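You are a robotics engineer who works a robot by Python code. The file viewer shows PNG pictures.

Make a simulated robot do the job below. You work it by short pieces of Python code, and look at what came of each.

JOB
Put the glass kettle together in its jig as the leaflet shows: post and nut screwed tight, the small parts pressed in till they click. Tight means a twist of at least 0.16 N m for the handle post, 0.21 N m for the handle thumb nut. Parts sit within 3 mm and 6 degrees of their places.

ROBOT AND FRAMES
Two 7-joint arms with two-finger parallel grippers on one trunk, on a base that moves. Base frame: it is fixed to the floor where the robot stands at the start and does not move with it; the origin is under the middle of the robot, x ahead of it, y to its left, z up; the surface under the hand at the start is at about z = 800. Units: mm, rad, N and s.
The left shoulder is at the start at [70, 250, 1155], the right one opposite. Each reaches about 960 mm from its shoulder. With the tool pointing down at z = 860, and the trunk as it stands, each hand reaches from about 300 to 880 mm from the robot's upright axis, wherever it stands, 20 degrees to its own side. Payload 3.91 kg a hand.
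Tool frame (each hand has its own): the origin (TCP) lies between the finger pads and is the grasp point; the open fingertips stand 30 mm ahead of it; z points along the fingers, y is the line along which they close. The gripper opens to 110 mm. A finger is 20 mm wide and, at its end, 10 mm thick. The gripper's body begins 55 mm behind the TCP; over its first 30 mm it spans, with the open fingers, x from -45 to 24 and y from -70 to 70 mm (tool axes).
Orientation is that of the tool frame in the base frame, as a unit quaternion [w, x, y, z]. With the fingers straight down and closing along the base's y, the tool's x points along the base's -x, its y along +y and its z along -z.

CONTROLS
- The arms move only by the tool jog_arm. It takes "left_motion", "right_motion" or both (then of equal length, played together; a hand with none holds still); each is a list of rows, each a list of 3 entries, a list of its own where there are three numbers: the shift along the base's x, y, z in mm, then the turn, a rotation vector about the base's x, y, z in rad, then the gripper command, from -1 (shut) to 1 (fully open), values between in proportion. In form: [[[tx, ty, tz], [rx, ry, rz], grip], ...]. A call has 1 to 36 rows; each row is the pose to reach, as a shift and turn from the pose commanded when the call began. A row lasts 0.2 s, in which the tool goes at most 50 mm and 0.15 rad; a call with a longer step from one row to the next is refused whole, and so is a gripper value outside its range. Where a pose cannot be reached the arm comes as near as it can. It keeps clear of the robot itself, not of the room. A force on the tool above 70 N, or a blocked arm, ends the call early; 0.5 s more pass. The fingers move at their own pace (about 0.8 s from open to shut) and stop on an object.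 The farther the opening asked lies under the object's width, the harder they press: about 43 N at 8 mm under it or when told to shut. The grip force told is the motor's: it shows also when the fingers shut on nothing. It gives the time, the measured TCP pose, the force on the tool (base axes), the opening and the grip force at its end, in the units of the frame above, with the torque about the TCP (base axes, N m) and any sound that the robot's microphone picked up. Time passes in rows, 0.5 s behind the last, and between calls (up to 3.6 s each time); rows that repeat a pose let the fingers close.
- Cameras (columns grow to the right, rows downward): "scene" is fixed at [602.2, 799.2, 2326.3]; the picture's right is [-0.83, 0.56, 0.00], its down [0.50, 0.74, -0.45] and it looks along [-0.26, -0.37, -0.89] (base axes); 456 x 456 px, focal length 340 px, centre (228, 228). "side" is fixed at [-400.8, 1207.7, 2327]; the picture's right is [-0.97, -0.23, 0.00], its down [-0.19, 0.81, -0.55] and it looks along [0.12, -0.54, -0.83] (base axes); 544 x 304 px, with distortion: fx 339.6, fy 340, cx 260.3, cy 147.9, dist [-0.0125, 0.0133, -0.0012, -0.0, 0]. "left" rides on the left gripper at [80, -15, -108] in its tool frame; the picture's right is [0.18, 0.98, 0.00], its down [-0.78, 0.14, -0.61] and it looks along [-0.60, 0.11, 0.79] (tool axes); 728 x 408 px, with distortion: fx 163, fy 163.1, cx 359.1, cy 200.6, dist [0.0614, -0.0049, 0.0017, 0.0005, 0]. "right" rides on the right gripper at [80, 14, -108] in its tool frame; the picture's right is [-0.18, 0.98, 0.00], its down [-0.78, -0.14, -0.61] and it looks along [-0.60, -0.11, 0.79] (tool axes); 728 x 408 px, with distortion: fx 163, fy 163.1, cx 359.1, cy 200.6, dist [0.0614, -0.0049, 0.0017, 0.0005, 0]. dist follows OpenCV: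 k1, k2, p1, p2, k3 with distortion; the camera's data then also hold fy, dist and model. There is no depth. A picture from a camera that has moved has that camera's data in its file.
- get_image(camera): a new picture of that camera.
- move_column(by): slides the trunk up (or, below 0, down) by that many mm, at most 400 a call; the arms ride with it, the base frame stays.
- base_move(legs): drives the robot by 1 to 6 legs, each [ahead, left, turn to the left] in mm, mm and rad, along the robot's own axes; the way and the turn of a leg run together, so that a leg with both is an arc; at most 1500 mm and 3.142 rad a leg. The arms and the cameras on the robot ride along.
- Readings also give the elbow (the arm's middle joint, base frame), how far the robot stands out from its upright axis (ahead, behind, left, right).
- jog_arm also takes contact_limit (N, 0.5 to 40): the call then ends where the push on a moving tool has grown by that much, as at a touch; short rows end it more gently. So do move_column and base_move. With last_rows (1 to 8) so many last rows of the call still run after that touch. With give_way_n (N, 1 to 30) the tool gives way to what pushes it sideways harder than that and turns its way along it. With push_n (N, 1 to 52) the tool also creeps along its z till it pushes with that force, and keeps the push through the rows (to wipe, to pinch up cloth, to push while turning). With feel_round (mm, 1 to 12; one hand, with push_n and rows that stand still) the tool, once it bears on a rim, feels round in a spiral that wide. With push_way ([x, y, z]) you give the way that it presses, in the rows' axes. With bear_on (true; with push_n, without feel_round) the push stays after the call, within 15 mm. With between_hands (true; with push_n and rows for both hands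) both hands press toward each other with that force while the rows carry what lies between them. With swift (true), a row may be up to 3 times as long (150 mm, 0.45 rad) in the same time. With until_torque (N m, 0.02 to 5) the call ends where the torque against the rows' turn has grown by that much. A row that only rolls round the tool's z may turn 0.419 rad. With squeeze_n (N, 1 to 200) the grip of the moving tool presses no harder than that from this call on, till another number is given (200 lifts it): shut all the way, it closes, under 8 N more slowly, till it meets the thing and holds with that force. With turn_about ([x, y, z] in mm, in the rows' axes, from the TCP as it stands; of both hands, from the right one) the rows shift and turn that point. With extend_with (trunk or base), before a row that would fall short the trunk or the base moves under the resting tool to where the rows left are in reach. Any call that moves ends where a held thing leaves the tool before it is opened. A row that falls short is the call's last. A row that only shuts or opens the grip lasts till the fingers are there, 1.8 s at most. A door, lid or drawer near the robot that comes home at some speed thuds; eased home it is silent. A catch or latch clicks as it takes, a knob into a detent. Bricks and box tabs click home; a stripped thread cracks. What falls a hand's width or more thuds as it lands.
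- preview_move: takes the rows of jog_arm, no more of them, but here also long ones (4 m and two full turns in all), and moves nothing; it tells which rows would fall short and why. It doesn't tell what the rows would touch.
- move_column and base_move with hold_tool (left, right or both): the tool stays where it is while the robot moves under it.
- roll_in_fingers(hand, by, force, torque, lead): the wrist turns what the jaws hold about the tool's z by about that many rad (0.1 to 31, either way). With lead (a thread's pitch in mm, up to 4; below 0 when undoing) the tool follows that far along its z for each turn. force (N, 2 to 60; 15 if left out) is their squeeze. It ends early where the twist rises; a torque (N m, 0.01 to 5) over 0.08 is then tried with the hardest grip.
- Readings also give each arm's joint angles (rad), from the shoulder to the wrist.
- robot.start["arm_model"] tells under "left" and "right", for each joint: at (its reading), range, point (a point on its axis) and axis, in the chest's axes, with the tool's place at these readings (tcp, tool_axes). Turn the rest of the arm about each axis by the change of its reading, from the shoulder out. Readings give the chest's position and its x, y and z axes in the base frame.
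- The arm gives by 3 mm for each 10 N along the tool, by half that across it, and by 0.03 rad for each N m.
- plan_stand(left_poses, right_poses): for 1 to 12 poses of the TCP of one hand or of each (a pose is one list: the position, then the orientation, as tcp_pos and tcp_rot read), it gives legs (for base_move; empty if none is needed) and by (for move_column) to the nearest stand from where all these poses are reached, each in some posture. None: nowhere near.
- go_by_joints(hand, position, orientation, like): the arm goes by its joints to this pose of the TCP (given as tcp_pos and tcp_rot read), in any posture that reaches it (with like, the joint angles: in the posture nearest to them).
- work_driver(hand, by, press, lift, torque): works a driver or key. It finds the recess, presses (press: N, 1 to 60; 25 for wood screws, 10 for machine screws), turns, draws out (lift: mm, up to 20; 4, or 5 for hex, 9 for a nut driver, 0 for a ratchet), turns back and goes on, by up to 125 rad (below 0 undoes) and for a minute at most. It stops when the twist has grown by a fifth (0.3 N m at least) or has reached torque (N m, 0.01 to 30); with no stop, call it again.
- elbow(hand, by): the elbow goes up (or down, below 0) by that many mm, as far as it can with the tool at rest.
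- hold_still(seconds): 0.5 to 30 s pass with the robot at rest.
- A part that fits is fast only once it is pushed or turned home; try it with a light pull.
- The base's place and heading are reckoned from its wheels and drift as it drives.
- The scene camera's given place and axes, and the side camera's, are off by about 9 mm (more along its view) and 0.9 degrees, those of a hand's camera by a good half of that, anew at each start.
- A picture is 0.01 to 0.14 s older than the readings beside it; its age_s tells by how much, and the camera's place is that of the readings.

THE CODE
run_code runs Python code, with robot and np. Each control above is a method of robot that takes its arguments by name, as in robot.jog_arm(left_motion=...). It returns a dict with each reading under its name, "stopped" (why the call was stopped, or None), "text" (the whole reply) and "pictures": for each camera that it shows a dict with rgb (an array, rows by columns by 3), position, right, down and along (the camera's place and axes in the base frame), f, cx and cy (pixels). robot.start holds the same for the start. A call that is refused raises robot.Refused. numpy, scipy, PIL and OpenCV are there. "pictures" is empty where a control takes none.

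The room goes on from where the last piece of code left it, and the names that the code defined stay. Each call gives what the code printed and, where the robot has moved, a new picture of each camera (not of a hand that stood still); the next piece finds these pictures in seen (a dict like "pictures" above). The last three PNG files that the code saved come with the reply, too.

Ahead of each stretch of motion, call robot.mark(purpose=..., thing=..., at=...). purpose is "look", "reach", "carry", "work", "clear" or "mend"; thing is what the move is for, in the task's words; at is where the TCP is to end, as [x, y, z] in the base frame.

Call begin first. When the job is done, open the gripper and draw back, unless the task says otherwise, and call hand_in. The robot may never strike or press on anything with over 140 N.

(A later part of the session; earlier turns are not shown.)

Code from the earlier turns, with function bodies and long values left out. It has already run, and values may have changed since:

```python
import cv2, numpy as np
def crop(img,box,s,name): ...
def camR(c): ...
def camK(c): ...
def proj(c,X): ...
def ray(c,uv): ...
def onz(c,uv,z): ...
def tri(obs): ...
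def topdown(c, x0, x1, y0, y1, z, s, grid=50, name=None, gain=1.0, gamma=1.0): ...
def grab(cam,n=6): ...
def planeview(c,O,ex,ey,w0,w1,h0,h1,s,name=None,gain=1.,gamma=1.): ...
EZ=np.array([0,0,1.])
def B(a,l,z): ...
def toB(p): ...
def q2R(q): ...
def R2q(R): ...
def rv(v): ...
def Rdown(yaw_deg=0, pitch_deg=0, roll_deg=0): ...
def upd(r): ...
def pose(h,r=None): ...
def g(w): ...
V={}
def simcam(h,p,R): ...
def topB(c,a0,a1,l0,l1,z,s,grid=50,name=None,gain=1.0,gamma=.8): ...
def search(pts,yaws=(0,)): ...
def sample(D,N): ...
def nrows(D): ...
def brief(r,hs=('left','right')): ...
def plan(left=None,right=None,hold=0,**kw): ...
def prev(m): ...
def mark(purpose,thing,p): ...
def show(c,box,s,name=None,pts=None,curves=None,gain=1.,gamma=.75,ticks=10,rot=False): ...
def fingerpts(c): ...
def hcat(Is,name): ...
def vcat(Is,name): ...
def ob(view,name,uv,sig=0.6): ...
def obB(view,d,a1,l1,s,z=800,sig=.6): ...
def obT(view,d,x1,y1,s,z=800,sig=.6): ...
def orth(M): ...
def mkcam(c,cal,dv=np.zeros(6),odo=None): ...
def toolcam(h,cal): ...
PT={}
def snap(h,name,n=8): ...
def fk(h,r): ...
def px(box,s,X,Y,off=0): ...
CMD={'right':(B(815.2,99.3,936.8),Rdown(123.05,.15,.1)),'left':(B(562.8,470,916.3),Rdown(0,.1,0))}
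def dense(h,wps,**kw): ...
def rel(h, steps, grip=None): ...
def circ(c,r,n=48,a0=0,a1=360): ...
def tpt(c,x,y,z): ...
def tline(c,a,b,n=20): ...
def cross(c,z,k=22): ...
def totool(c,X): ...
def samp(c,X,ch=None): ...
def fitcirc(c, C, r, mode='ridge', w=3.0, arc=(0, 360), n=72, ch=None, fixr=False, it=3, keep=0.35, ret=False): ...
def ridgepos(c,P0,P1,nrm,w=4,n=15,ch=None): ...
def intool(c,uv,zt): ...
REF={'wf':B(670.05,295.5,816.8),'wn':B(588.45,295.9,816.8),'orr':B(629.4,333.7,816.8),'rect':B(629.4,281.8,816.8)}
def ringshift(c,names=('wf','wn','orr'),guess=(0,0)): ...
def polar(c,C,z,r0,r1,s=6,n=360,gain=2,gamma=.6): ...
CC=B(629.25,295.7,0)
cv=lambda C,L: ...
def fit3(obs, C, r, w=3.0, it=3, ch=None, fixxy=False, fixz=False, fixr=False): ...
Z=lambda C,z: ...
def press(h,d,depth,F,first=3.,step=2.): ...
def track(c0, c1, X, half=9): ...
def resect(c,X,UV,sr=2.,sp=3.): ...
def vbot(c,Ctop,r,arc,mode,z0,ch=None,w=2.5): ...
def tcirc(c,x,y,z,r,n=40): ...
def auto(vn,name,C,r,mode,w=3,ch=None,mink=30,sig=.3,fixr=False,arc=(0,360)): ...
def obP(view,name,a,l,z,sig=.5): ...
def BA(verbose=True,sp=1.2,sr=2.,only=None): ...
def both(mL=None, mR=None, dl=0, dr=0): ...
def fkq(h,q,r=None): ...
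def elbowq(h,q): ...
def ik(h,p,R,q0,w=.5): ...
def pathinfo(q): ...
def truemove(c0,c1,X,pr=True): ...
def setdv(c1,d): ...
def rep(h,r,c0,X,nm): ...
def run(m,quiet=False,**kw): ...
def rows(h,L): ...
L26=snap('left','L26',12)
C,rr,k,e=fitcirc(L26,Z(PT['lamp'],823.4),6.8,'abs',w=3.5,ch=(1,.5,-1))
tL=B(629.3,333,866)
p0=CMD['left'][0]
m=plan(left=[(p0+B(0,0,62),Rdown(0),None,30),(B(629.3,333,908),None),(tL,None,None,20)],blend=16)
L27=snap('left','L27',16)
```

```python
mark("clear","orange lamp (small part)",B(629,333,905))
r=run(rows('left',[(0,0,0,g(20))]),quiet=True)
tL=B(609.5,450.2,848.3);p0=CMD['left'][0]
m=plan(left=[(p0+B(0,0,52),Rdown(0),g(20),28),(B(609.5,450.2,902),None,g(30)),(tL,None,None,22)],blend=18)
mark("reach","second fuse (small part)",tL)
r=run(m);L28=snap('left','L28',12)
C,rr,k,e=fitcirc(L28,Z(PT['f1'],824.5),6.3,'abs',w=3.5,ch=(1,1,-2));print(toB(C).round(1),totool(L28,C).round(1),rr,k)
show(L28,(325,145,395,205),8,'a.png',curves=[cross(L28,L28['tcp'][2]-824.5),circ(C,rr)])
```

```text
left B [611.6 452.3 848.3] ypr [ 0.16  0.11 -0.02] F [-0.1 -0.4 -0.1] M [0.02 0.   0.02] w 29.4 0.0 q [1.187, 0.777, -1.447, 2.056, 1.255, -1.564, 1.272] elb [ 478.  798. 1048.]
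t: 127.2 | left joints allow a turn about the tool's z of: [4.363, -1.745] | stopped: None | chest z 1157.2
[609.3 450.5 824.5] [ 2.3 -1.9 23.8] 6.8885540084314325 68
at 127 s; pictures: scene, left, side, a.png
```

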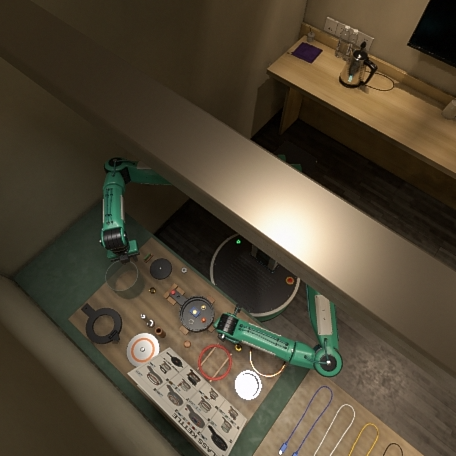

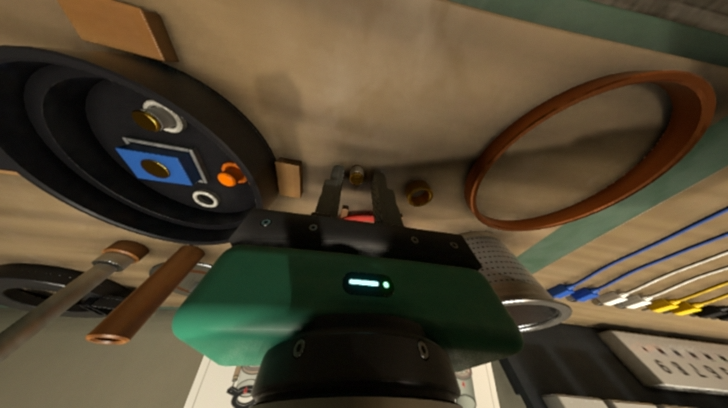

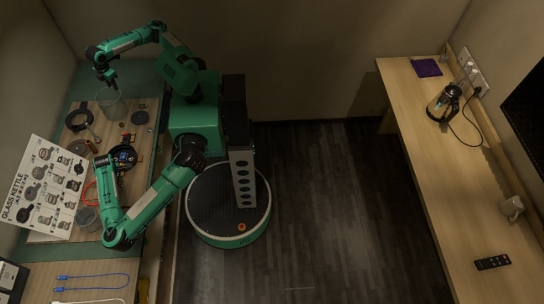

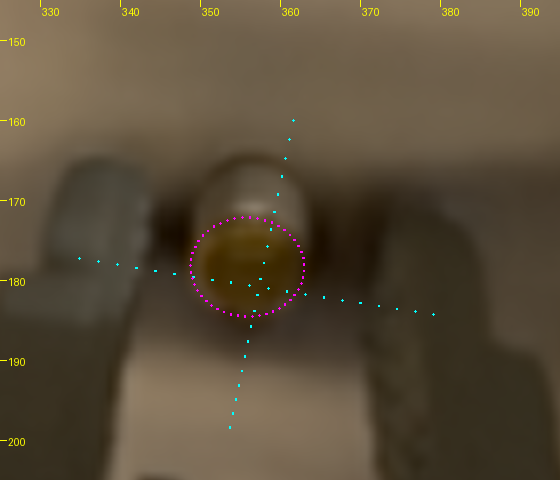

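```python
r=run(rows('left',[(-2.3,-1.9,0,g(22)),(-2.3,-1.9,0,-1)]),quiet=True);L29=snap('left','L29',10)
tL=B(670,295,867);p0=CMD['left'][0]
m=plan(left=[(p0+B(0,0,62),Rdown(0),None,30),(B(670,295,909),None),(tL,None,None,20)],blend=16)
mark("carry","second fuse (small part)",tL)
r=run(m);L30=snap('left','L30',16)
sh=ringshift(L30,('orr','wn','wf'))
for c in(L29,L30):
    C,rr,k,e=fitcirc(c,tpt(c,0,0,23.8),6.3,'abs',w=3,ch=(1,1,-2));print(totool(c,C).round(2),rr,k)
show(L30,(320,125,410,205),9,'a.png',gamma=.6,gain=1.3,curves=[tcirc(L30,0,0,23.8,7),tcirc(L30,0,0,42,7),circ(REF['wf'],9.1)])
```

```text
left B [669.6 295.3 866.9] ypr [0.16 0.13 0.1 ] F [-0.1  0.4  0.1] M [ 0.    0.01 -0.02] w 12.6 42.9 q [1.274, 0.353, -1.461, 1.723, 1.29, -1.614, 1.356] elb [ 567.  653. 1049.]
t: 130.1 | left joints allow a turn about the tool's z of: [4.363, -1.745] | stopped: None | chest z 1157.2
  orr [ 1.19 -0.46  0.  ] 31 0.03
  wn [-0.59 -2.73  0.  ] 13 0.46
  wf [ 0.09 -0.19  0.  ] 28 0.14
[ 0.97  0.65 23.8 ] 7.149284153464617 44
[ 0.47 -0.34 23.8 ] 6.428556051560442 42
at 130 s; pictures: scene, left, side, a.png
```

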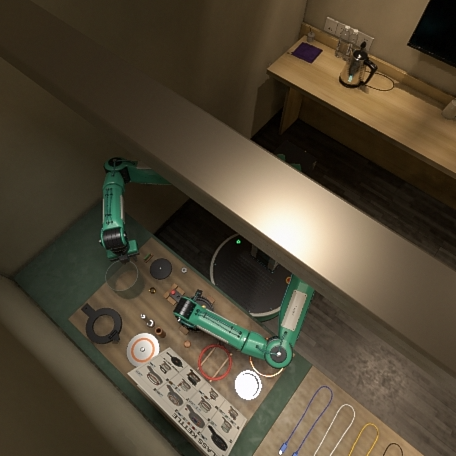

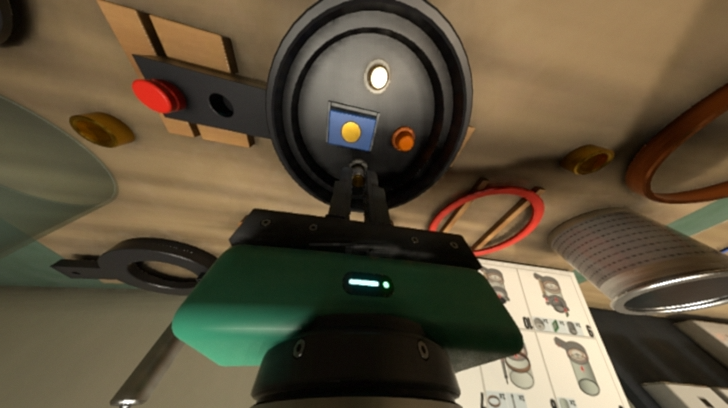

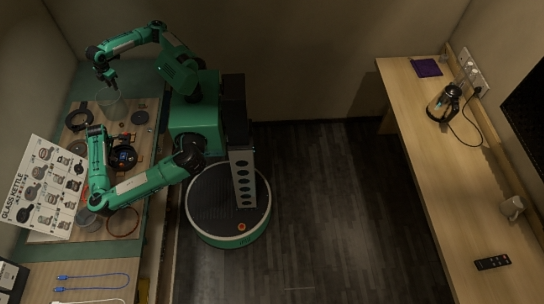

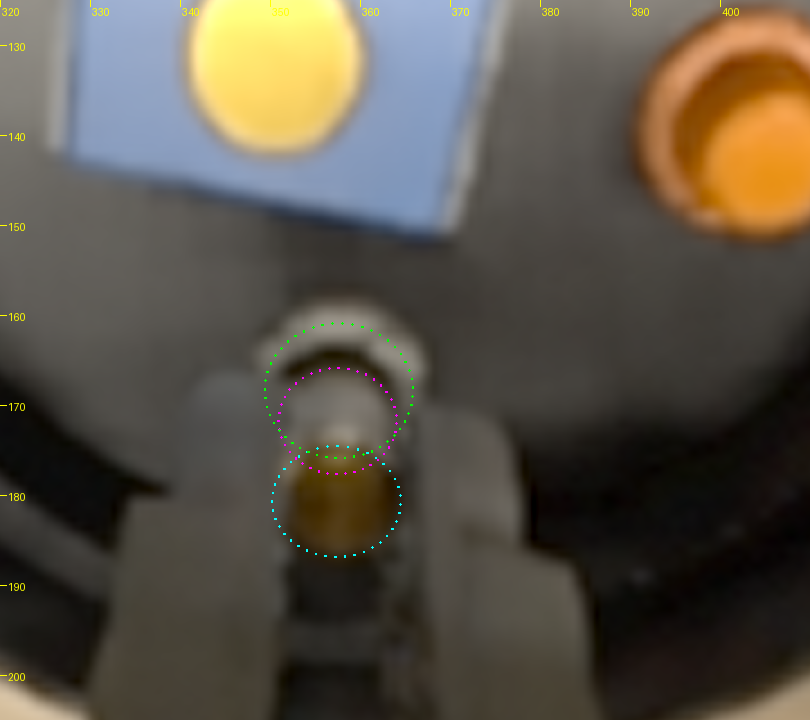

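```python
d=toB(REF['wf']+B(.1,-.2,0)-tpt(L30,.4,0,42));print(d.round(2))
mark("work","second fuse (small part)",pose('left')[0]+B(.8,0,-13))
r=press('left',(d[0],d[1]),33,25)
```

```text
[ 0.82 -0.02 -8.1 ]
left B [670.2 295.5 852.2] ypr [ 0.16  0.11 -0.02] F [-0.8  0.6  3.3] M [-0.02  0.02 -0.01] w 12.6 43.1 q [1.251, 0.349, -1.468, 1.705, 1.265, -1.599, 1.344] elb [ 565.  652. 1038.]
t: 133.4 | left joints allow a turn about the tool's z of: [4.363, -1.92] | heard: snap | stopped in row 14 (left hand): the force on the tool changed by as much as was asked; the commanded pose now lies on the row's line, as far along as the tool got | stopped: stopped in row 14 (left hand): the force on the tool changed by as much as was asked; the commanded pose now lies on the row's line, as far along as the tool got | chest z 1157.6
at 133 s; pictures: scene, left, side
```

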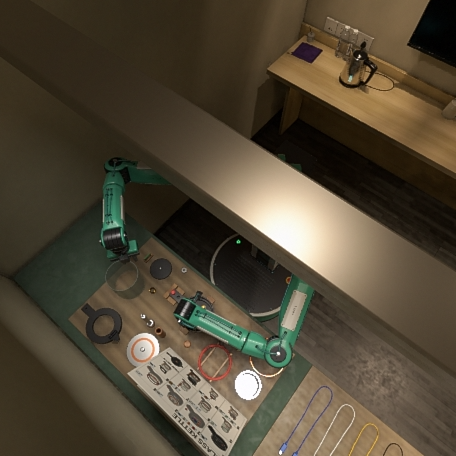

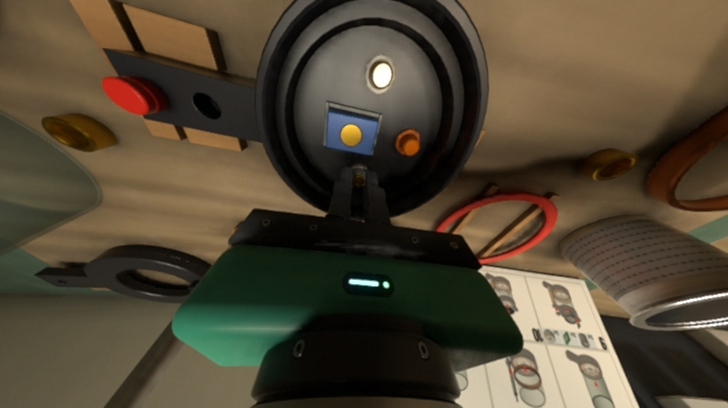

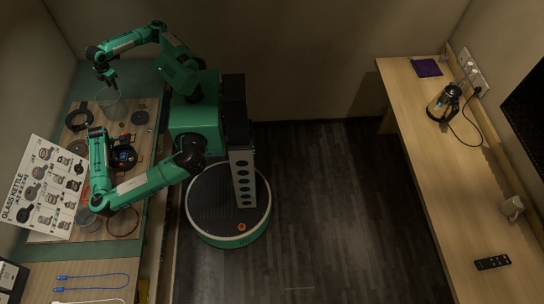

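```python
L31=snap('left','L31',12)
HC=B(885,216.3,0);SC=B(733,478,0);GC=B(716,-30,0);BC=B(578,642,0)
I1=show(V['R3'],(235,140,345,225),6.5,curves=cv(HC,[(68,809),(68,806),(8,826)]),ticks=20)
I2=show(V['L30'],(420,170,560,270),6,curves=cv(SC,[(69,820),(59,820),(69,816)]),ticks=20)
hcat([I1,I2],'a.png')
I3=show(V['R22'],(255,95,385,215),6,curves=cv(GC,[(68,806),(68,966)]),ticks=20,gamma=.9)
I4=show(V['L2'],(405,110,550,230),6,curves=cv(BC,[(76,806),(76,818),(70,818)]),ticks=20)
hcat([I3,I4],'b.png')
```

```text
at 133 s; pictures: a.png, b.png
```

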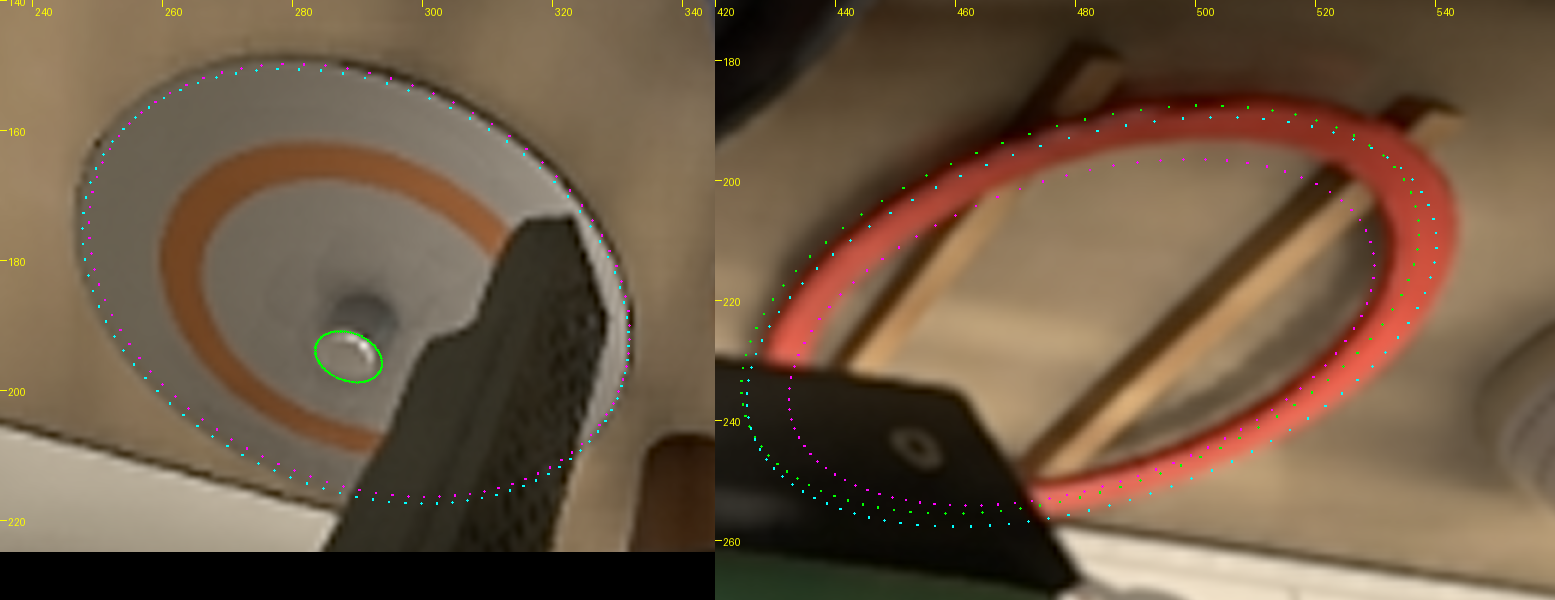

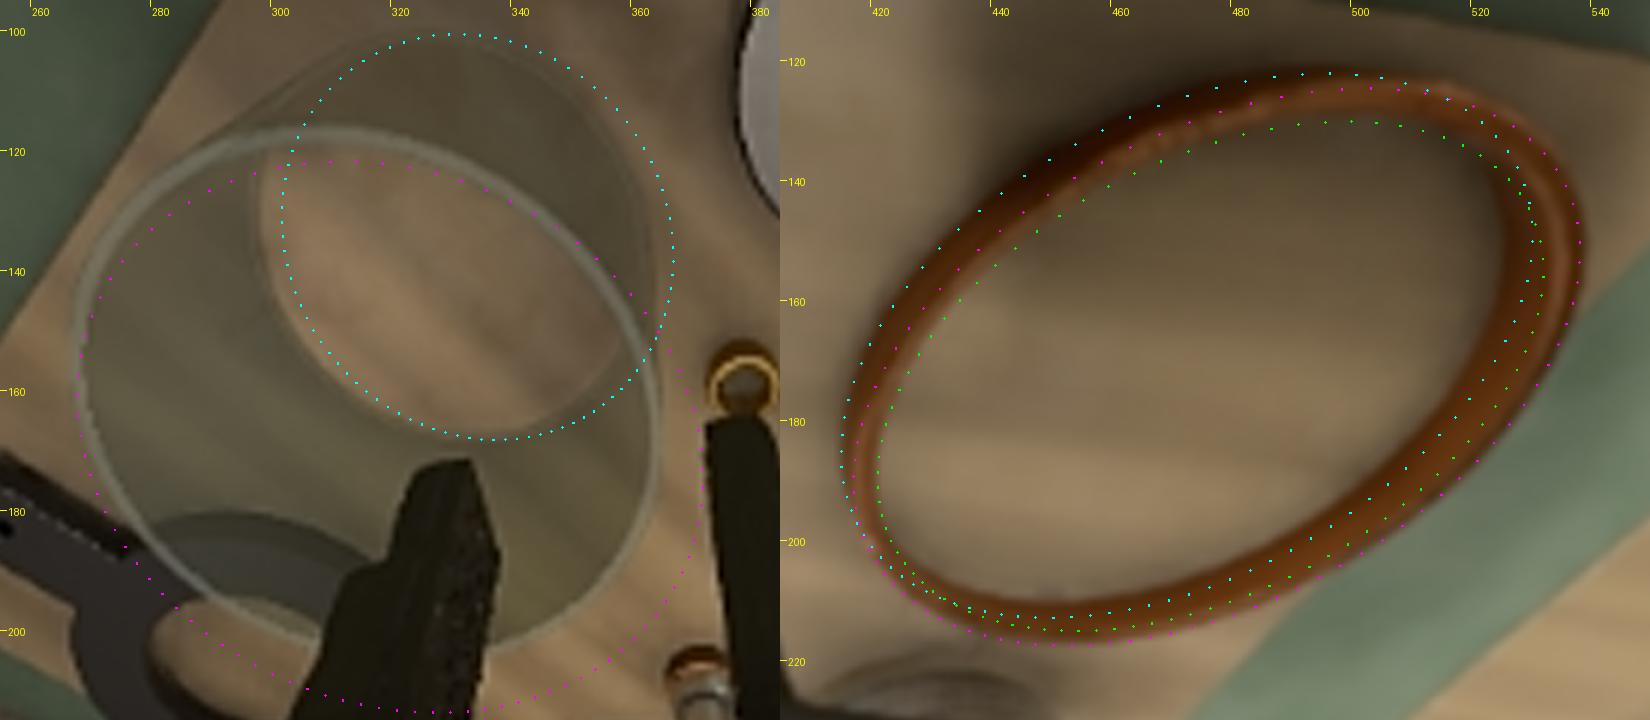

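```python
RED=(1,-1,0)
def camang(vn,C): v=toB(V[vn]['position']-C);return np.degrees(np.arctan2(v[1],v[0]))
def far(vn,C,mode,half=75): a=camang(vn,C)+180;return (vn,mode,(a-half,a+half))
def near(vn,C,mode,half=75): a=camang(vn,C);return (vn,mode,(a-half,a+half))
print('heater coil',fit3([(v,'ridge',(0,360)) for v in('R3','R2','R4','S0')],Z(HC,809),45.5,w=7,ch=(1,0,-1)))
print('heater rim',fit3([far(v,HC,'abs',100) for v in('R3','R2','R4')],Z(HC,809),69.5,ch=(1,0,-1)))
SC=B(731,482,0)
vs=('L30','L24','R15','R1','L14','L27','L12')
print('seal outer top',fit3([far(v,SC,'dn') for v in vs]+[(v,'dn',(0,360)) for v in('R1',)],Z(SC,820),69.5,ch=RED,w=4))
print('seal outer bot',fit3([near(v,SC,'dn',60) for v in vs],Z(SC,816),69.5,ch=RED,w=4))
print('seal inner top',fit3([near(v,SC,'up',70) for v in vs],Z(SC,820),60,ch=RED,w=4))
vs=('L2','L3','L5','L14','L28','L13','R1')
print('band outer top',fit3([far(v,BC,'dn',85) for v in vs],Z(BC,818),76.5,ch=RED,w=4))
print('band inner top',fit3([near(v,BC,'up',70) for v in vs],Z(BC,818),71,ch=RED,w=4))
print('band outer bot',fit3([near(v,BC,'dn',60) for v in vs],Z(BC,806),76.5,ch=RED,w=4))
GC=B(718,-38,0)
E=[onz(V['R22'],(255+x/6,95+y/6),z) for z in(950,) for x,y in[(78,380),(330,135),(657,440),(250,625),(560,260),(600,600)]];print(toB(np.array(E)).round(0))
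print('glass top',fit3([(v,'ridge',(0,360)) for v in('R22','R1','R3','R0','S0','L12')],Z(GC,952),67.5,w=10,it=5))
```

```text
heater coil (array([885.86, 214.43, 810.96]), 44.55, [37, 50, 32, 60], 0.26)
heater rim (array([885.57, 214.07, 810.25]), 68.81, [38, 37, 25], 0.2)
seal outer top (array([730.27, 482.28, 818.12]), 69.86, [40, 31, 39, 44, 36, 17, 48, 53], 0.73)
seal outer bot (array([730.7 , 482.19, 816.61]), 69.72, [47, 44, 37, 60, 60, 44, 55], 0.41)
seal inner top (array([729.79, 481.89, 817.99]), 59.63, [53, 40, 36, 60, 60, 43, 57], 0.41)
band outer top (array([575.72, 639.18, 821.67]), 75.06, [41, 40, 42, 31, 41, 36, 26], 0.67)
band inner top (array([575.81, 639.73, 821.44]), 70.22, [60, 44, 60, 47, 47, 60, 55], 0.39)
band outer bot (array([578.06, 644.15, 800.6 ]), 74.21, [46, 37, 43, 33, 49, 34, 53], 0.79)
[[754. -94. 950.]
 [672. -84. 950.]
 [672.   7. 950.]
 [787. -30. 950.]
 [658. -37. 950.]
 [715.  31. 950.]]
glass top (array([723.15, -37.58, 945.32]), 67.69, [17, 56, 21, 12, 21, 27], 0.38)
at 133 s; pictures: none, as the robot has not moved
```

```python
mark("clear","second fuse (small part)",pose('left')[0]+B(0,0,80))
r=run(rows('left',[(0,0,0,g(20))]),quiet=True)
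r=upd(robot.move_column(by=80));brief(r)
for h in CMD: CMD[h]=(.5*(CMD[h][0]+80*EZ)+.5*pose(h)[0],CMD[h][1])
L32=snap('left','L32',12)
tR=B(885.7,214.3,935);tL=B(730.3,482.1,885)
mR=plan(right=[(B(800,120,1075),Rdown(80),g(36)),(B(885.7,214.3,1040),Rdown(90),g(34)),(tR,None,None,30)],blend=[60,40])
mL=plan(left=[(B(730.3,482.1,930),Rdown(0),g(82)),(tL,None,None,25)],blend=22)
m=both(mL,mR);p=prev(m)
if 'every row' in p['text']:
    mark("reach","heater plate",tR);r=run(m);R23=snap('right','R23',12);L33=snap('left','L33',12)
    print(fitcirc(R23,B(885.7,214.3,810.7),44.6,w=7,ch=(1,0,-1)))
```

```text
left B [670.  295.1 931. ] ypr [0.16 0.02 0.11] F [ 0.  -0.6  0.5] M [-0.04  0.    0.02] w 19.5 0.0 q [1.248, 0.353, -1.47, 1.707, 1.264, -1.599, 1.344] elb [ 564.  653. 1116.]
right B [ 661.9  -21.4 1132.7] ypr [54.88  0.2   0.28] F [ 0.1 -0.5  0.1] M [0.01 0.03 0.03] w 35.6 0.0 q [1.518, 1.007, -1.272, 1.929, 1.635, -1.815, -0.04] elb [ 424. -295. 1232.]
t: 136.1 | stopped: None | chest z 1238.6
13 rows: every row is in reach
left B [733.  481.6 884.8] ypr [-0.07 -0.24 -0.08] F [ 1.1 -0.2 -0.4] M [ 0.01 -0.03 -0.02] w 82.1 0.1 q [1.192, 0.686, -1.447, 1.642, 1.271, -1.471, 0.958] elb [ 501.  770. 1122.]
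right B [885.4 213.1 934.7] ypr [8.994e+01 9.000e-02 7.000e-02] F [-0.8  0.1  0.5] M [ 0.03 -0.01 -0.02] w 34.3 0.1 q [1.37, 0.159, -1.468, 0.866, 1.374, -1.492, -0.871] elb [ 585.  -10. 1160.]
t: 139.8 | left joints allow a turn about the tool's z of: [4.014, -2.094] | right joints allow a turn about the tool's z of: [3.84, -2.094] | stopped: None | chest z 1237.9
(array([794.48333347, 445.1445567 , 810.7       ]), np.float64(44.538605174216926), 63, 0.08693033087774182)
at 140 s; pictures: scene, right, left, side
```

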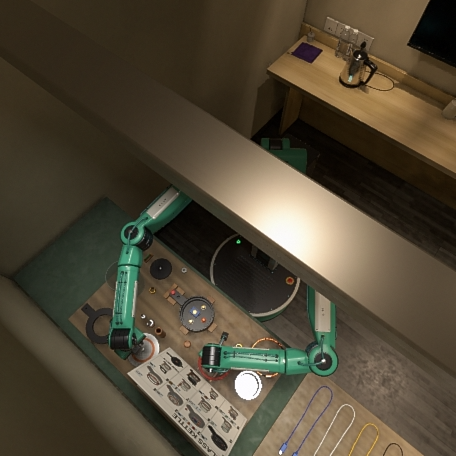

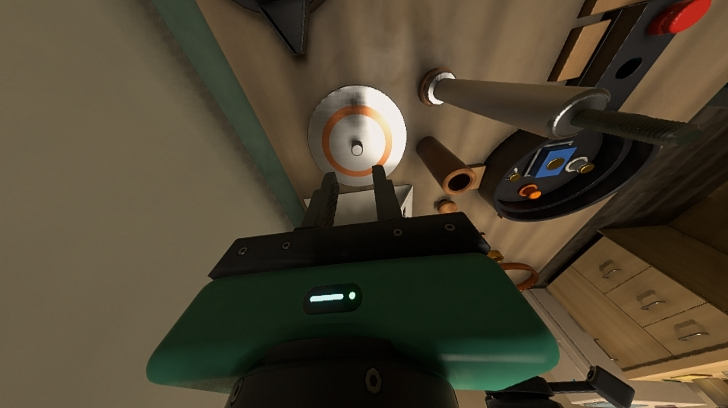

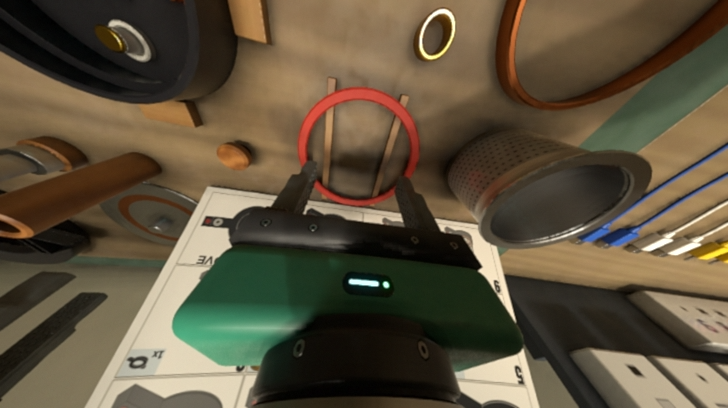

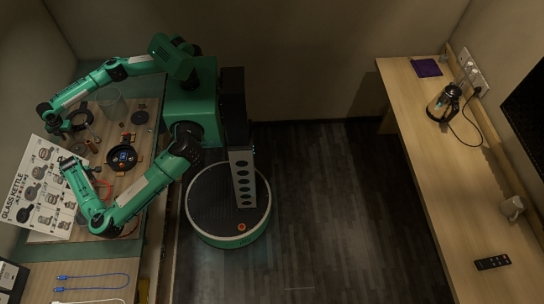

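```python
C,rr,k,e=fitcirc(L33,B(730.3,482.1,818.2),64.7,w=9,ch=RED);print(toB(C).round(1),rr,k)
print(fit3([far('L33',C,'dn',35),('L33','dn',(110,250))],C,69.8,ch=RED,fixz=True),fit3([('L33','up',(110,250))],C,59.7,ch=RED,fixz=True,fixxy=True))
dL=toB(C-L33['tcp']);dR=toB(B(884.8,215.3,0)-R23['tcp']);print(dL,dR)
tR=CMD['right'][0]+B(dR[0],dR[1],847.5-934.7);tL=CMD['left'][0]+B(dL[0],dL[1],843.7-884.8)
mR=plan(right=[(tR+B(0,0,35),None,g(30),30),(tR,None,None,20)]);mL=plan(left=[(tL+B(0,0,25),None,None,20),(tL,None,None,15)])
m=both(mL,mR,dl=1);p=prev(m)
if 'every row' in p['text']:
    mark("reach","heater plate",tR);r=run(m);R24=snap('right','R24',12);L34=snap('left','L34',12)
    Ch,rr,k,e=fitcirc(R24,B(884.8,215.3,810.7),44.6,w=7,ch=(1,0,-1));print('heater',totool(R24,Ch).round(1),rr,k)
    C,rr,k,e=fitcirc(L34,B(730.3,482.1,818.2),64.7,w=9,ch=RED);print('seal',totool(L34,C).round(1),rr,k)
```

```text
[730.2 481.6 818.2] 64.17862691839609 59
(array([730.37, 481.55, 818.2 ]), 69.03, [60, 60], 0.1) (array([730.16, 481.65, 818.2 ]), 59.33, [60], 0.1)
[ -2.868734     0.07799795 -66.6       ] [-5.92725236e-01  2.23500499e+00 -9.34700000e+02]
5 rows: every row is in reach
left B [728.7 482.6 846.9] ypr [ 0.04  0.05 -0.47] F [ 0.  -0.3  5.8] M [-0.25  0.02  0.03] w 82.1 0.1 q [1.145, 0.675, -1.48, 1.606, 1.232, -1.398, 0.949] elb [ 495.  768. 1107.]
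right B [885.7 217.1 845.8] ypr [89.94  0.11  0.23] F [ 0.5 -0.2  0.2] M [-0.01  0.02  0.04] w 30.6 0.0 q [1.253, 0.08, -1.475, 0.696, 1.314, -1.372, -0.949] elb [ 575.   20. 1114.]
t: 141.3 | left joints allow a turn about the tool's z of: [4.014, -2.094] | right joints allow a turn about the tool's z of: [4.014, -1.92] | stopped: None | chest z 1238.4
heater [ 1.9  0.2 35.1] 44.9525107841625 37
seal [-1.3  0.5 28.7] 64.73256068113098 45
at 141 s; pictures: scene, right, left, side
```

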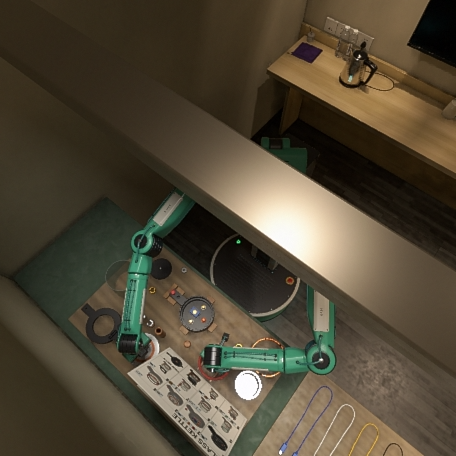

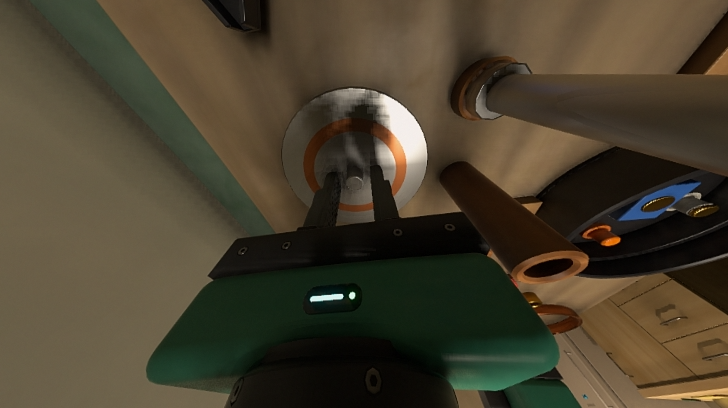

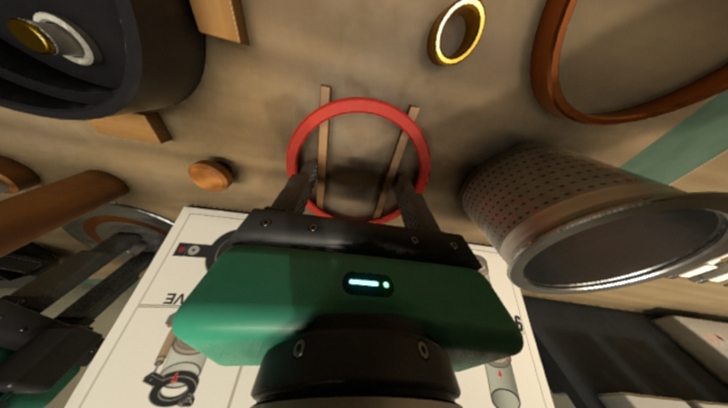

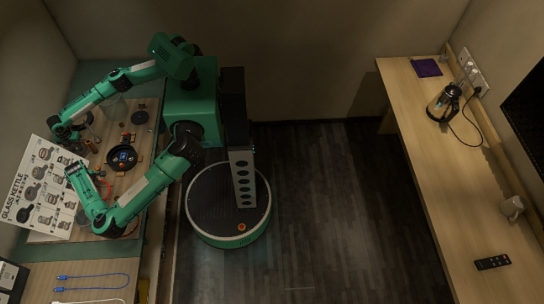

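```python
mark("reach","heater plate and seal",pose('right')[0])
mL=rows('left',[(1.2,.3,4.5,g(88)),(1.2,.3,4.5,g(93)),(1.2,.3,0,g(93)),(1.2,.3,0,g(93)),(1.2,.3,0,g(104)),(1.2,.3,0,g(104))])
mR=rows('right',[(0,-1.2,0,g(22)),(0,-1.2,0,-1)])
r=run(both(mL,mR));R25=snap('right','R25',12);L35=snap('left','L35',12)
Ch,rr,k,e=fitcirc(R25,B(884.8,215.3,810.7),44.6,w=7,ch=(1,0,-1));print('heater',totool(R25,Ch).round(1),rr,k)
C,rr,k,e=fitcirc(L35,B(730.3,482.1,818.2),64.7,w=9,ch=RED);print('seal',totool(L35,C).round(1),rr,k)
show(L35,(270,140,450,225),7,'a.png',ticks=20)
```

```text
left B [729.9 483.2 844.2] ypr [ 0.04 -0.14 -0.21] F [-0.1  0.5 -0.3] M [ 0.03  0.01 -0.03] w 99.8 0.0 q [1.141, 0.67, -1.48, 1.599, 1.229, -1.401, 0.948] elb [ 495.  767. 1105.]
right B [886.2 215.2 845.2] ypr [8.994e+01 2.000e-02 1.600e-01] F [0.2 0.9 1.9] M [-0.05 -0.18  0.  ] w 14.9 42.5 q [1.255, 0.086, -1.475, 0.705, 1.312, -1.372, -0.946] elb [ 573.   19. 1119.]
t: 147.5 | left joints allow a turn about the tool's z of: [4.014, -2.094] | right joints allow a turn about the tool's z of: [4.014, -1.92] | stopped: None | chest z 1238.3
heater [ 2.4 -0.3 34.5] 44.622408480511425 40
seal [-0.6  0.1 26. ] 64.67567957752166 43
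at 148 s; pictures: scene, right, left, side, a.png
```

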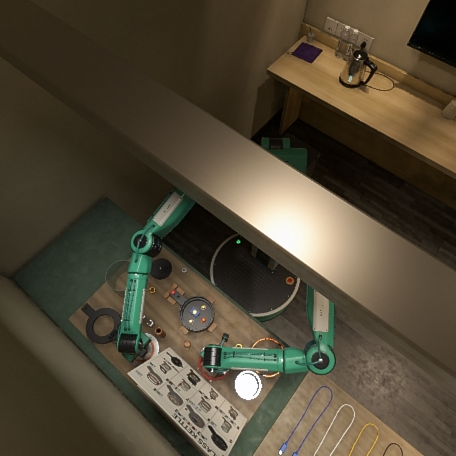

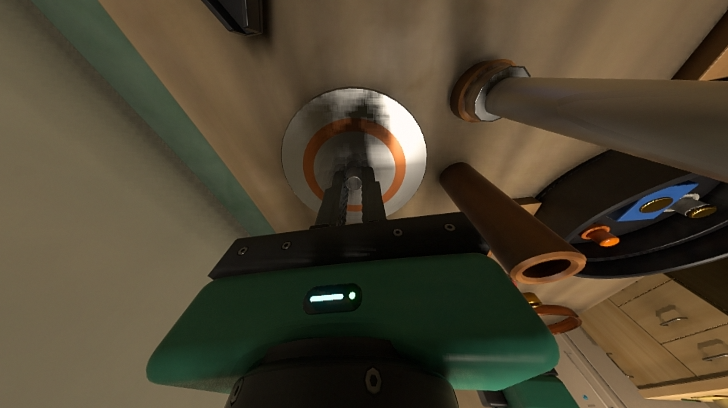

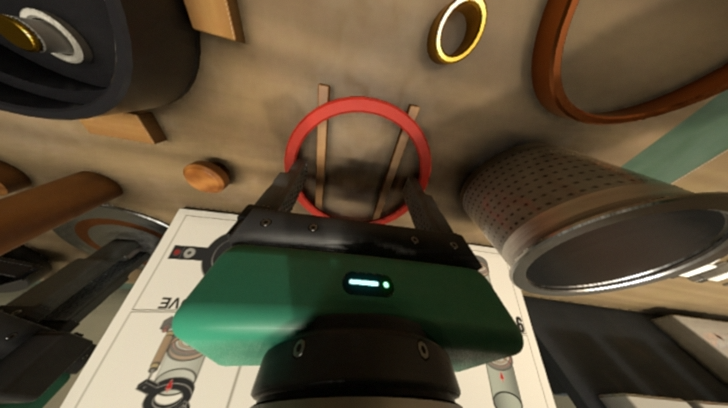

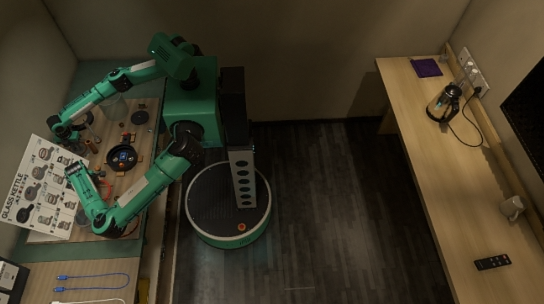

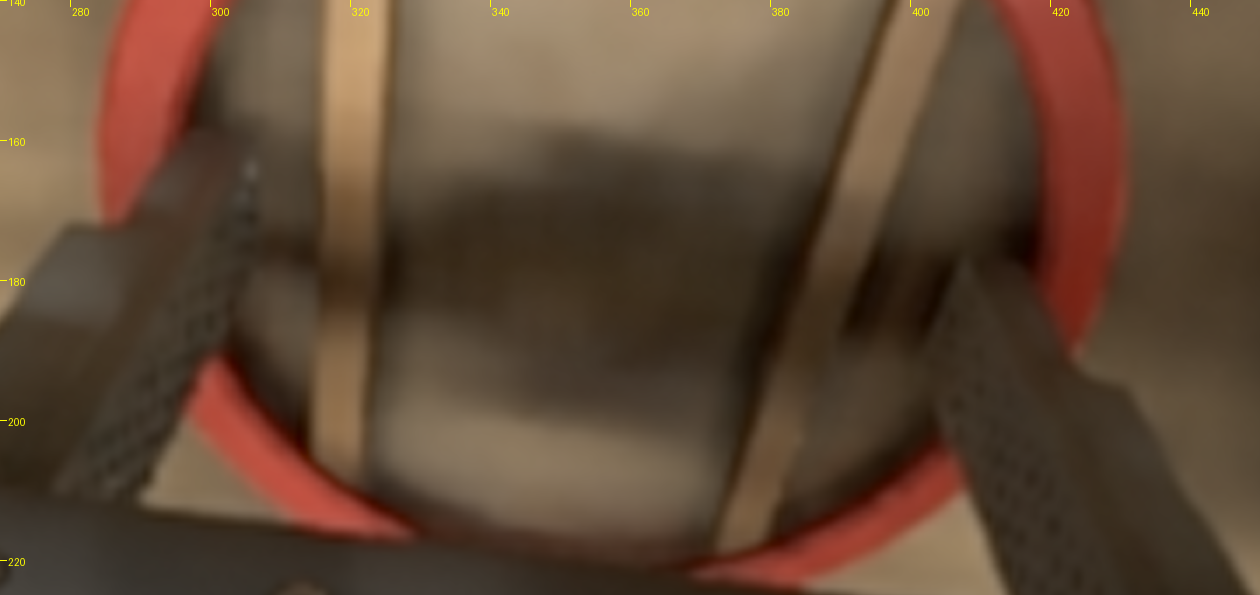

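```python
tR=B(629,297.7,896);p0=CMD['right'][0]
m=plan(right=[(p0+B(0,0,20),None,None,14),(p0+B(0,0,215),None,None,40),(B(700,280,1050),None),(B(629,297.7,985),Rdown(90)),(tR,None,None,25)],blend=[0,45,50,35]);p=prev(m)
if 'every row' in p['text']:
    mark("carry","heater plate",tR);r=run(m);R26=snap('right','R26',12)
    Ch,rr,k,e=fitcirc(R26,tpt(R26,2.4,-.3,34.5),44.6,w=7,ch=(1,0,-1));print('heater',totool(R26,Ch).round(1),toB(Ch).round(1),rr,k)
    show(R26,(265,70,445,225),7,'a.png',ticks=20,curves=[circ(Ch,69),circ(Z(CC,849),76.6),circ(Z(CC,849),70.8)],gamma=.6,gain=1.3)
```

```text
18 rows: every row is in reach
right B [628.5 298.8 897. ] ypr [8.994e+01 2.000e-02 1.600e-01] F [-0.3 -0.2 -2.4] M [-0.03 -0.03  0.01] w 14.9 43.0 q [1.229, 0.304, -1.562, 1.756, 1.232, -1.538, -0.12] elb [ 559.  -68. 1106.]
t: 151.5 | right joints allow a turn about the tool's z of: [3.316, -2.793] | stopped: None | chest z 1236.4
heater [ 2.  -0.3 34.5] [628.7 296.8 862.5] 44.446866479249785 33
at 152 s; pictures: scene, right, side, a.png
```

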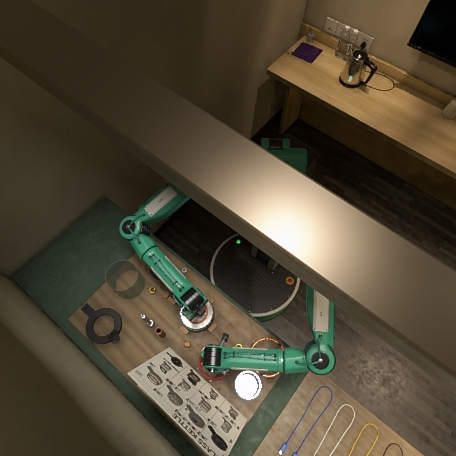

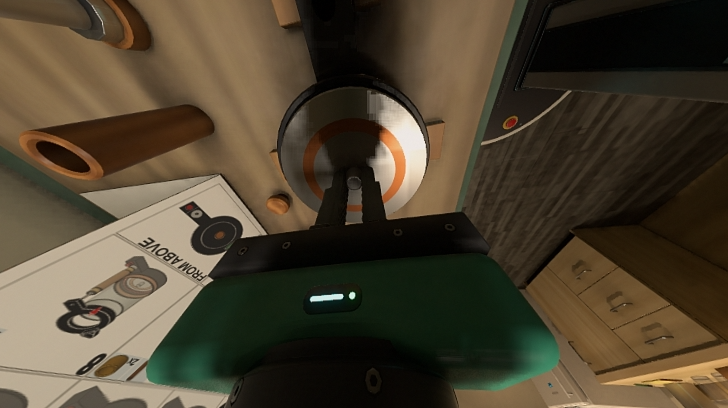

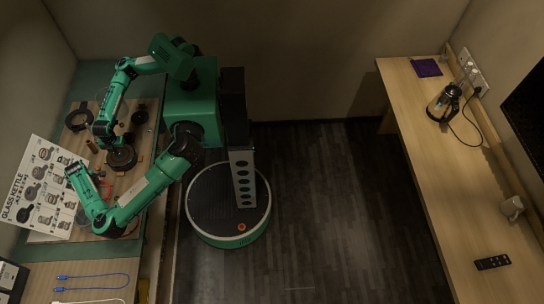

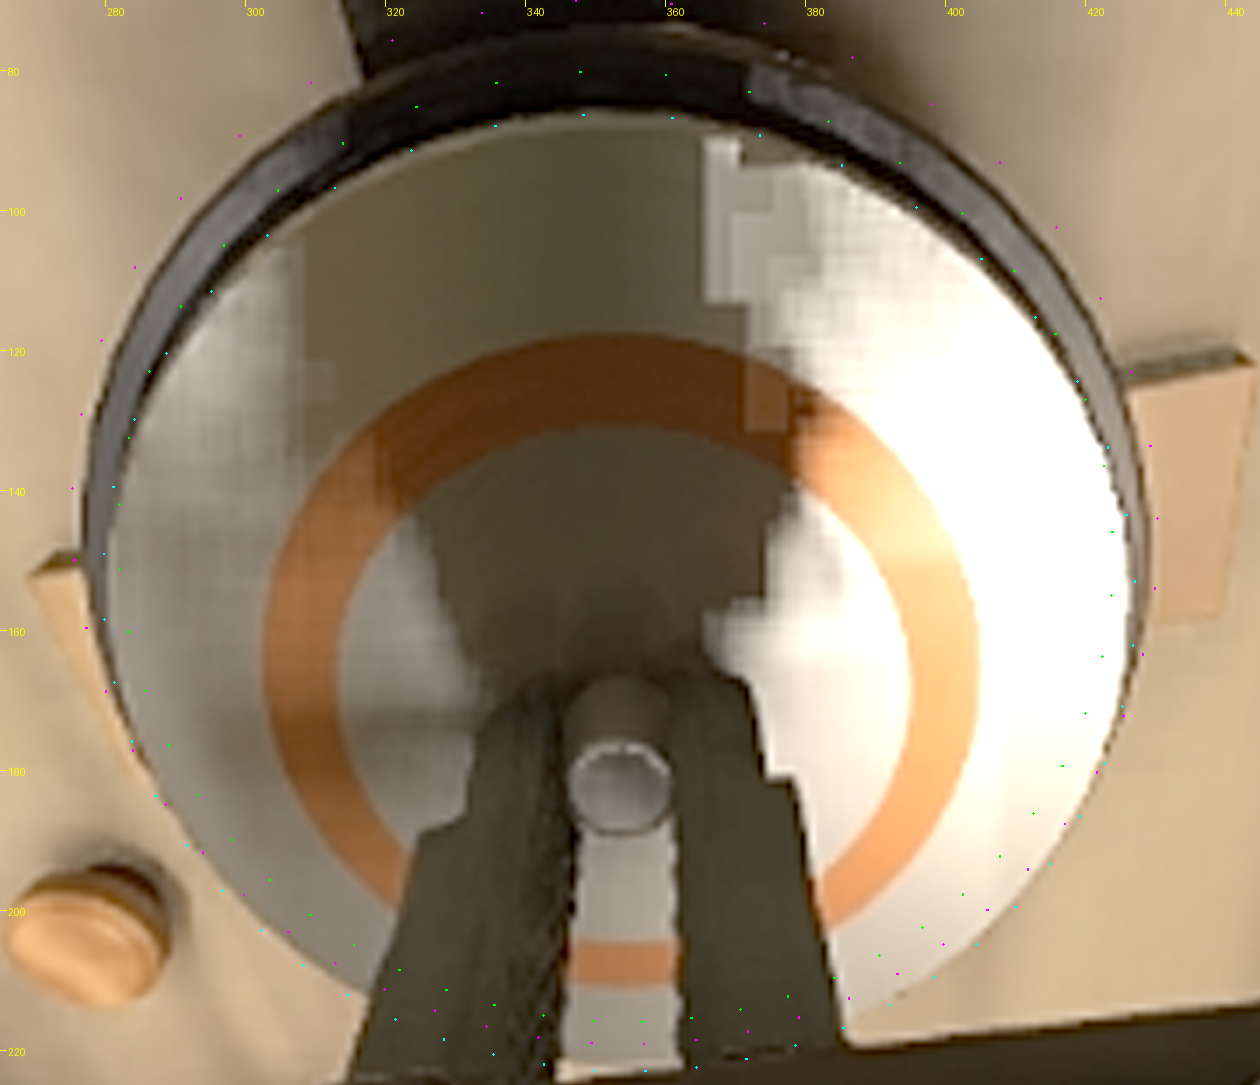

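```python
o=fit3([(R26,'up',(-55,-5)),(R26,'up',(-165,-125)),(R26,'up',(-178,-168))],Z(CC,849.5),75.3,w=3,fixz=True);print('rim out',o)
o2=fit3([(R26,'dn',(-60,-20)),(R26,'dn',(-160,-100))],Z(CC,849.5),70.3,w=2,fixz=True);print('rim in',o2)
o3=fit3([(R26,'dn',(-175,-5))],Ch,68.7,w=2,fixz=True);print('plate',o3)
for v in('L30','L31','R6'):
    sh=B(-3.3,-.6,0) if v=='R6' else 0
    print(v,fit3([(v,'up',(-60,20)),(v,'up',(20,200))] if v!='R6' else [(v,'up',(-70,50)),(v,'up',(120,230))],Z(CC,849.5)+sh,75.3,w=3,fixz=True))
```

```text
rim out (array([629.41, 297.3 , 849.5 ]), 75.91, [58, 52, 60], 0.1)
rim in (array([630.4 , 304.57, 849.5 ]), 74.93, [60, 45], 0.13)
plate (array([628.75, 296.88, 862.5 ]), 68.24, [32], 0.12)
L30 (array([629.59, 295.55, 849.5 ]), 74.62, [39, 39], 0.1)
L31 (array([628.26, 295.95, 849.5 ]), 74.16, [30, 36], 0.09)
R6 (array([628.4, 295.6, 849.5]), 75.36, [45, 43], 0.1)
at 152 s; pictures: none, as the robot has not moved
```

```python
mark("carry","heater plate",pose('right')[0]+B(.6,.4,-26))
r=run(rel('right',[(.6,.4,-z) for z in(4,8,12,16,20,23,26,29,32,35,38)]),contact_limit=8);R27=snap('right','R27',12)
show(R27,(255,60,455,225),5,'a.png',ticks=20,gamma=.6,gain=1.3)
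```

```text
right B [629.  296.8 871.1] ypr [8.994e+01 2.000e-02 1.600e-01] F [ 0.6 -0.1 -1. ] M [-0.05 -0.08  0.02] w 14.9 43.3 q [1.203, 0.302, -1.592, 1.724, 1.201, -1.497, -0.138] elb [ 557.  -63. 1096.]
t: 153.9 | right joints allow a turn about the tool's z of: [3.491, -2.793] | stopped in row 9 (right hand): the force on the tool changed by as much as was asked; the commanded pose now lies on the row's line, as far along as the tool got | stopped: stopped in row 9 (right hand): the force on the tool changed by as much as was asked; the commanded pose now lies on the row's line, as far along as the tool got | chest z 1237.0
at 154 s; pictures: scene, right, side, a.png
```

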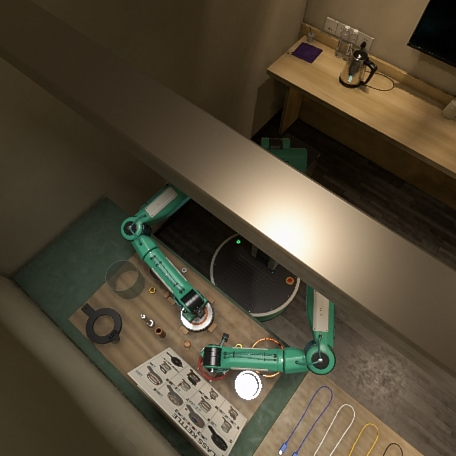

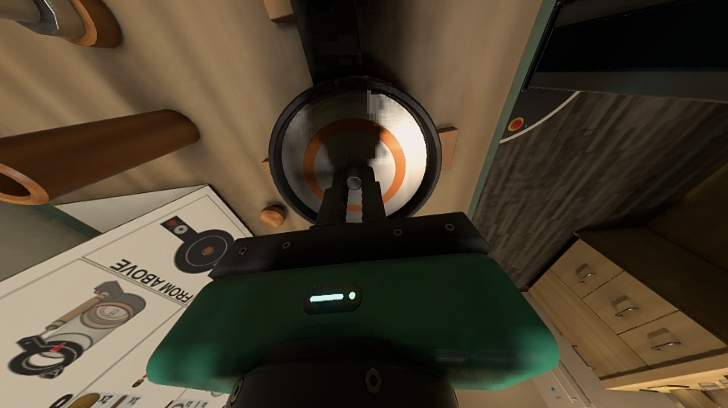

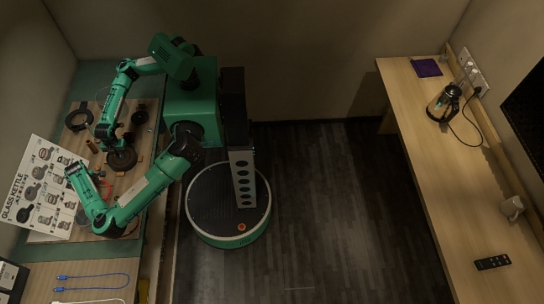

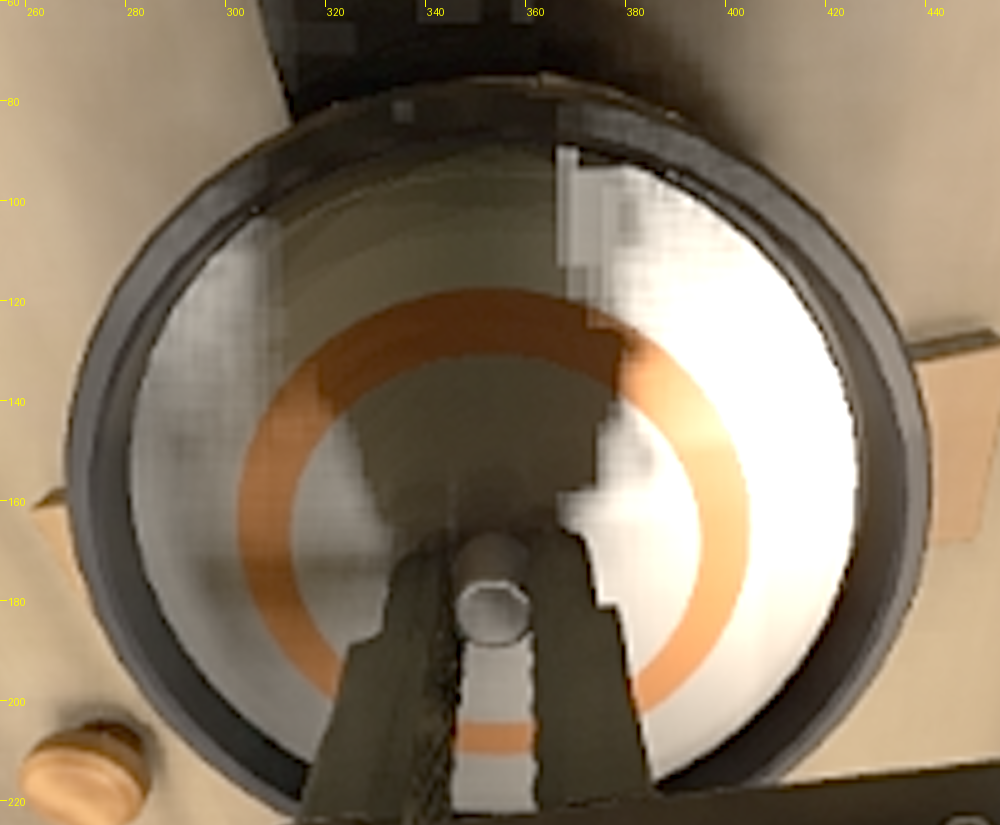

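```python
mark("clear","heater plate",B(629,297,930))
r=run(rows('right',[(0,0,-.5,g(26))]),quiet=True)
p0=CMD['right'][0];tR=B(655.5,-37.6,1000)
mR=plan(right=[(p0+B(0,0,60),None,None,30),(B(635,150,1000),None),(tR,Rdown(90),g(28))],blend=[30,60])
p1=CMD['left'][0];tL=B(628.7,295.7,893)
mL=plan(left=[(p1+B(0,0,12),None,None,8),(p1+B(0,0,70),Rdown(0),None,25),(B(628.7,295.7,912),None,None,35),(tL,None,None,15)],blend=[0,25,9])
m=both(mL,mR,dl=2);p=prev(m)
if 'every row' in p['text']:
    mark("carry","seal ring",tL);r=run(m);R28=snap('right','R28',12);L36=snap('left','L36',12)
    C,rr,k,e=fitcirc(L36,tpt(L36,-.6,0,26),64.7,w=9,ch=RED);print('seal',totool(L36,C).round(1),toB(C).round(1),rr,k)
    show(L36,(265,70,455,225),6,'a.png',ticks=20,curves=[circ(C,69.2),circ(Z(CC,849.5),75.3),circ(Z(CC,836.5),44.6)],gamma=.6,gain=1.3)
```

```text
15 rows: every row is in reach
left B [628.2 297.3 894.1] ypr [ 0.04 -0.13 -0.1 ] F [0.1 0.4 0.2] M [-0.02 -0.01 -0.01] w 99.8 0.1 q [1.164, 0.375, -1.499, 1.801, 1.183, -1.578, 1.417] elb [ 548.  663. 1089.]
right B [657.4 -36.4 999.8] ypr [89.94 -0.    0.  ] F [-0.4  0.1  0. ] M [0.02 0.   0.  ] w 27.6 0.0 q [1.354, 1.072, -1.431, 1.958, 1.452, -1.559, -0.696] elb [ 396. -307. 1200.]
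t: 158.6 | left joints allow a turn about the tool's z of: [4.363, -1.92] | right joints allow a turn about the tool's z of: [3.665, -2.269] | stopped: None | chest z 1239.3
seal [-0.4  0.3 26. ] [628.5 297.5 868.1] 64.68202233246521 43
at 159 s; pictures: scene, right, left, side, a.png
```

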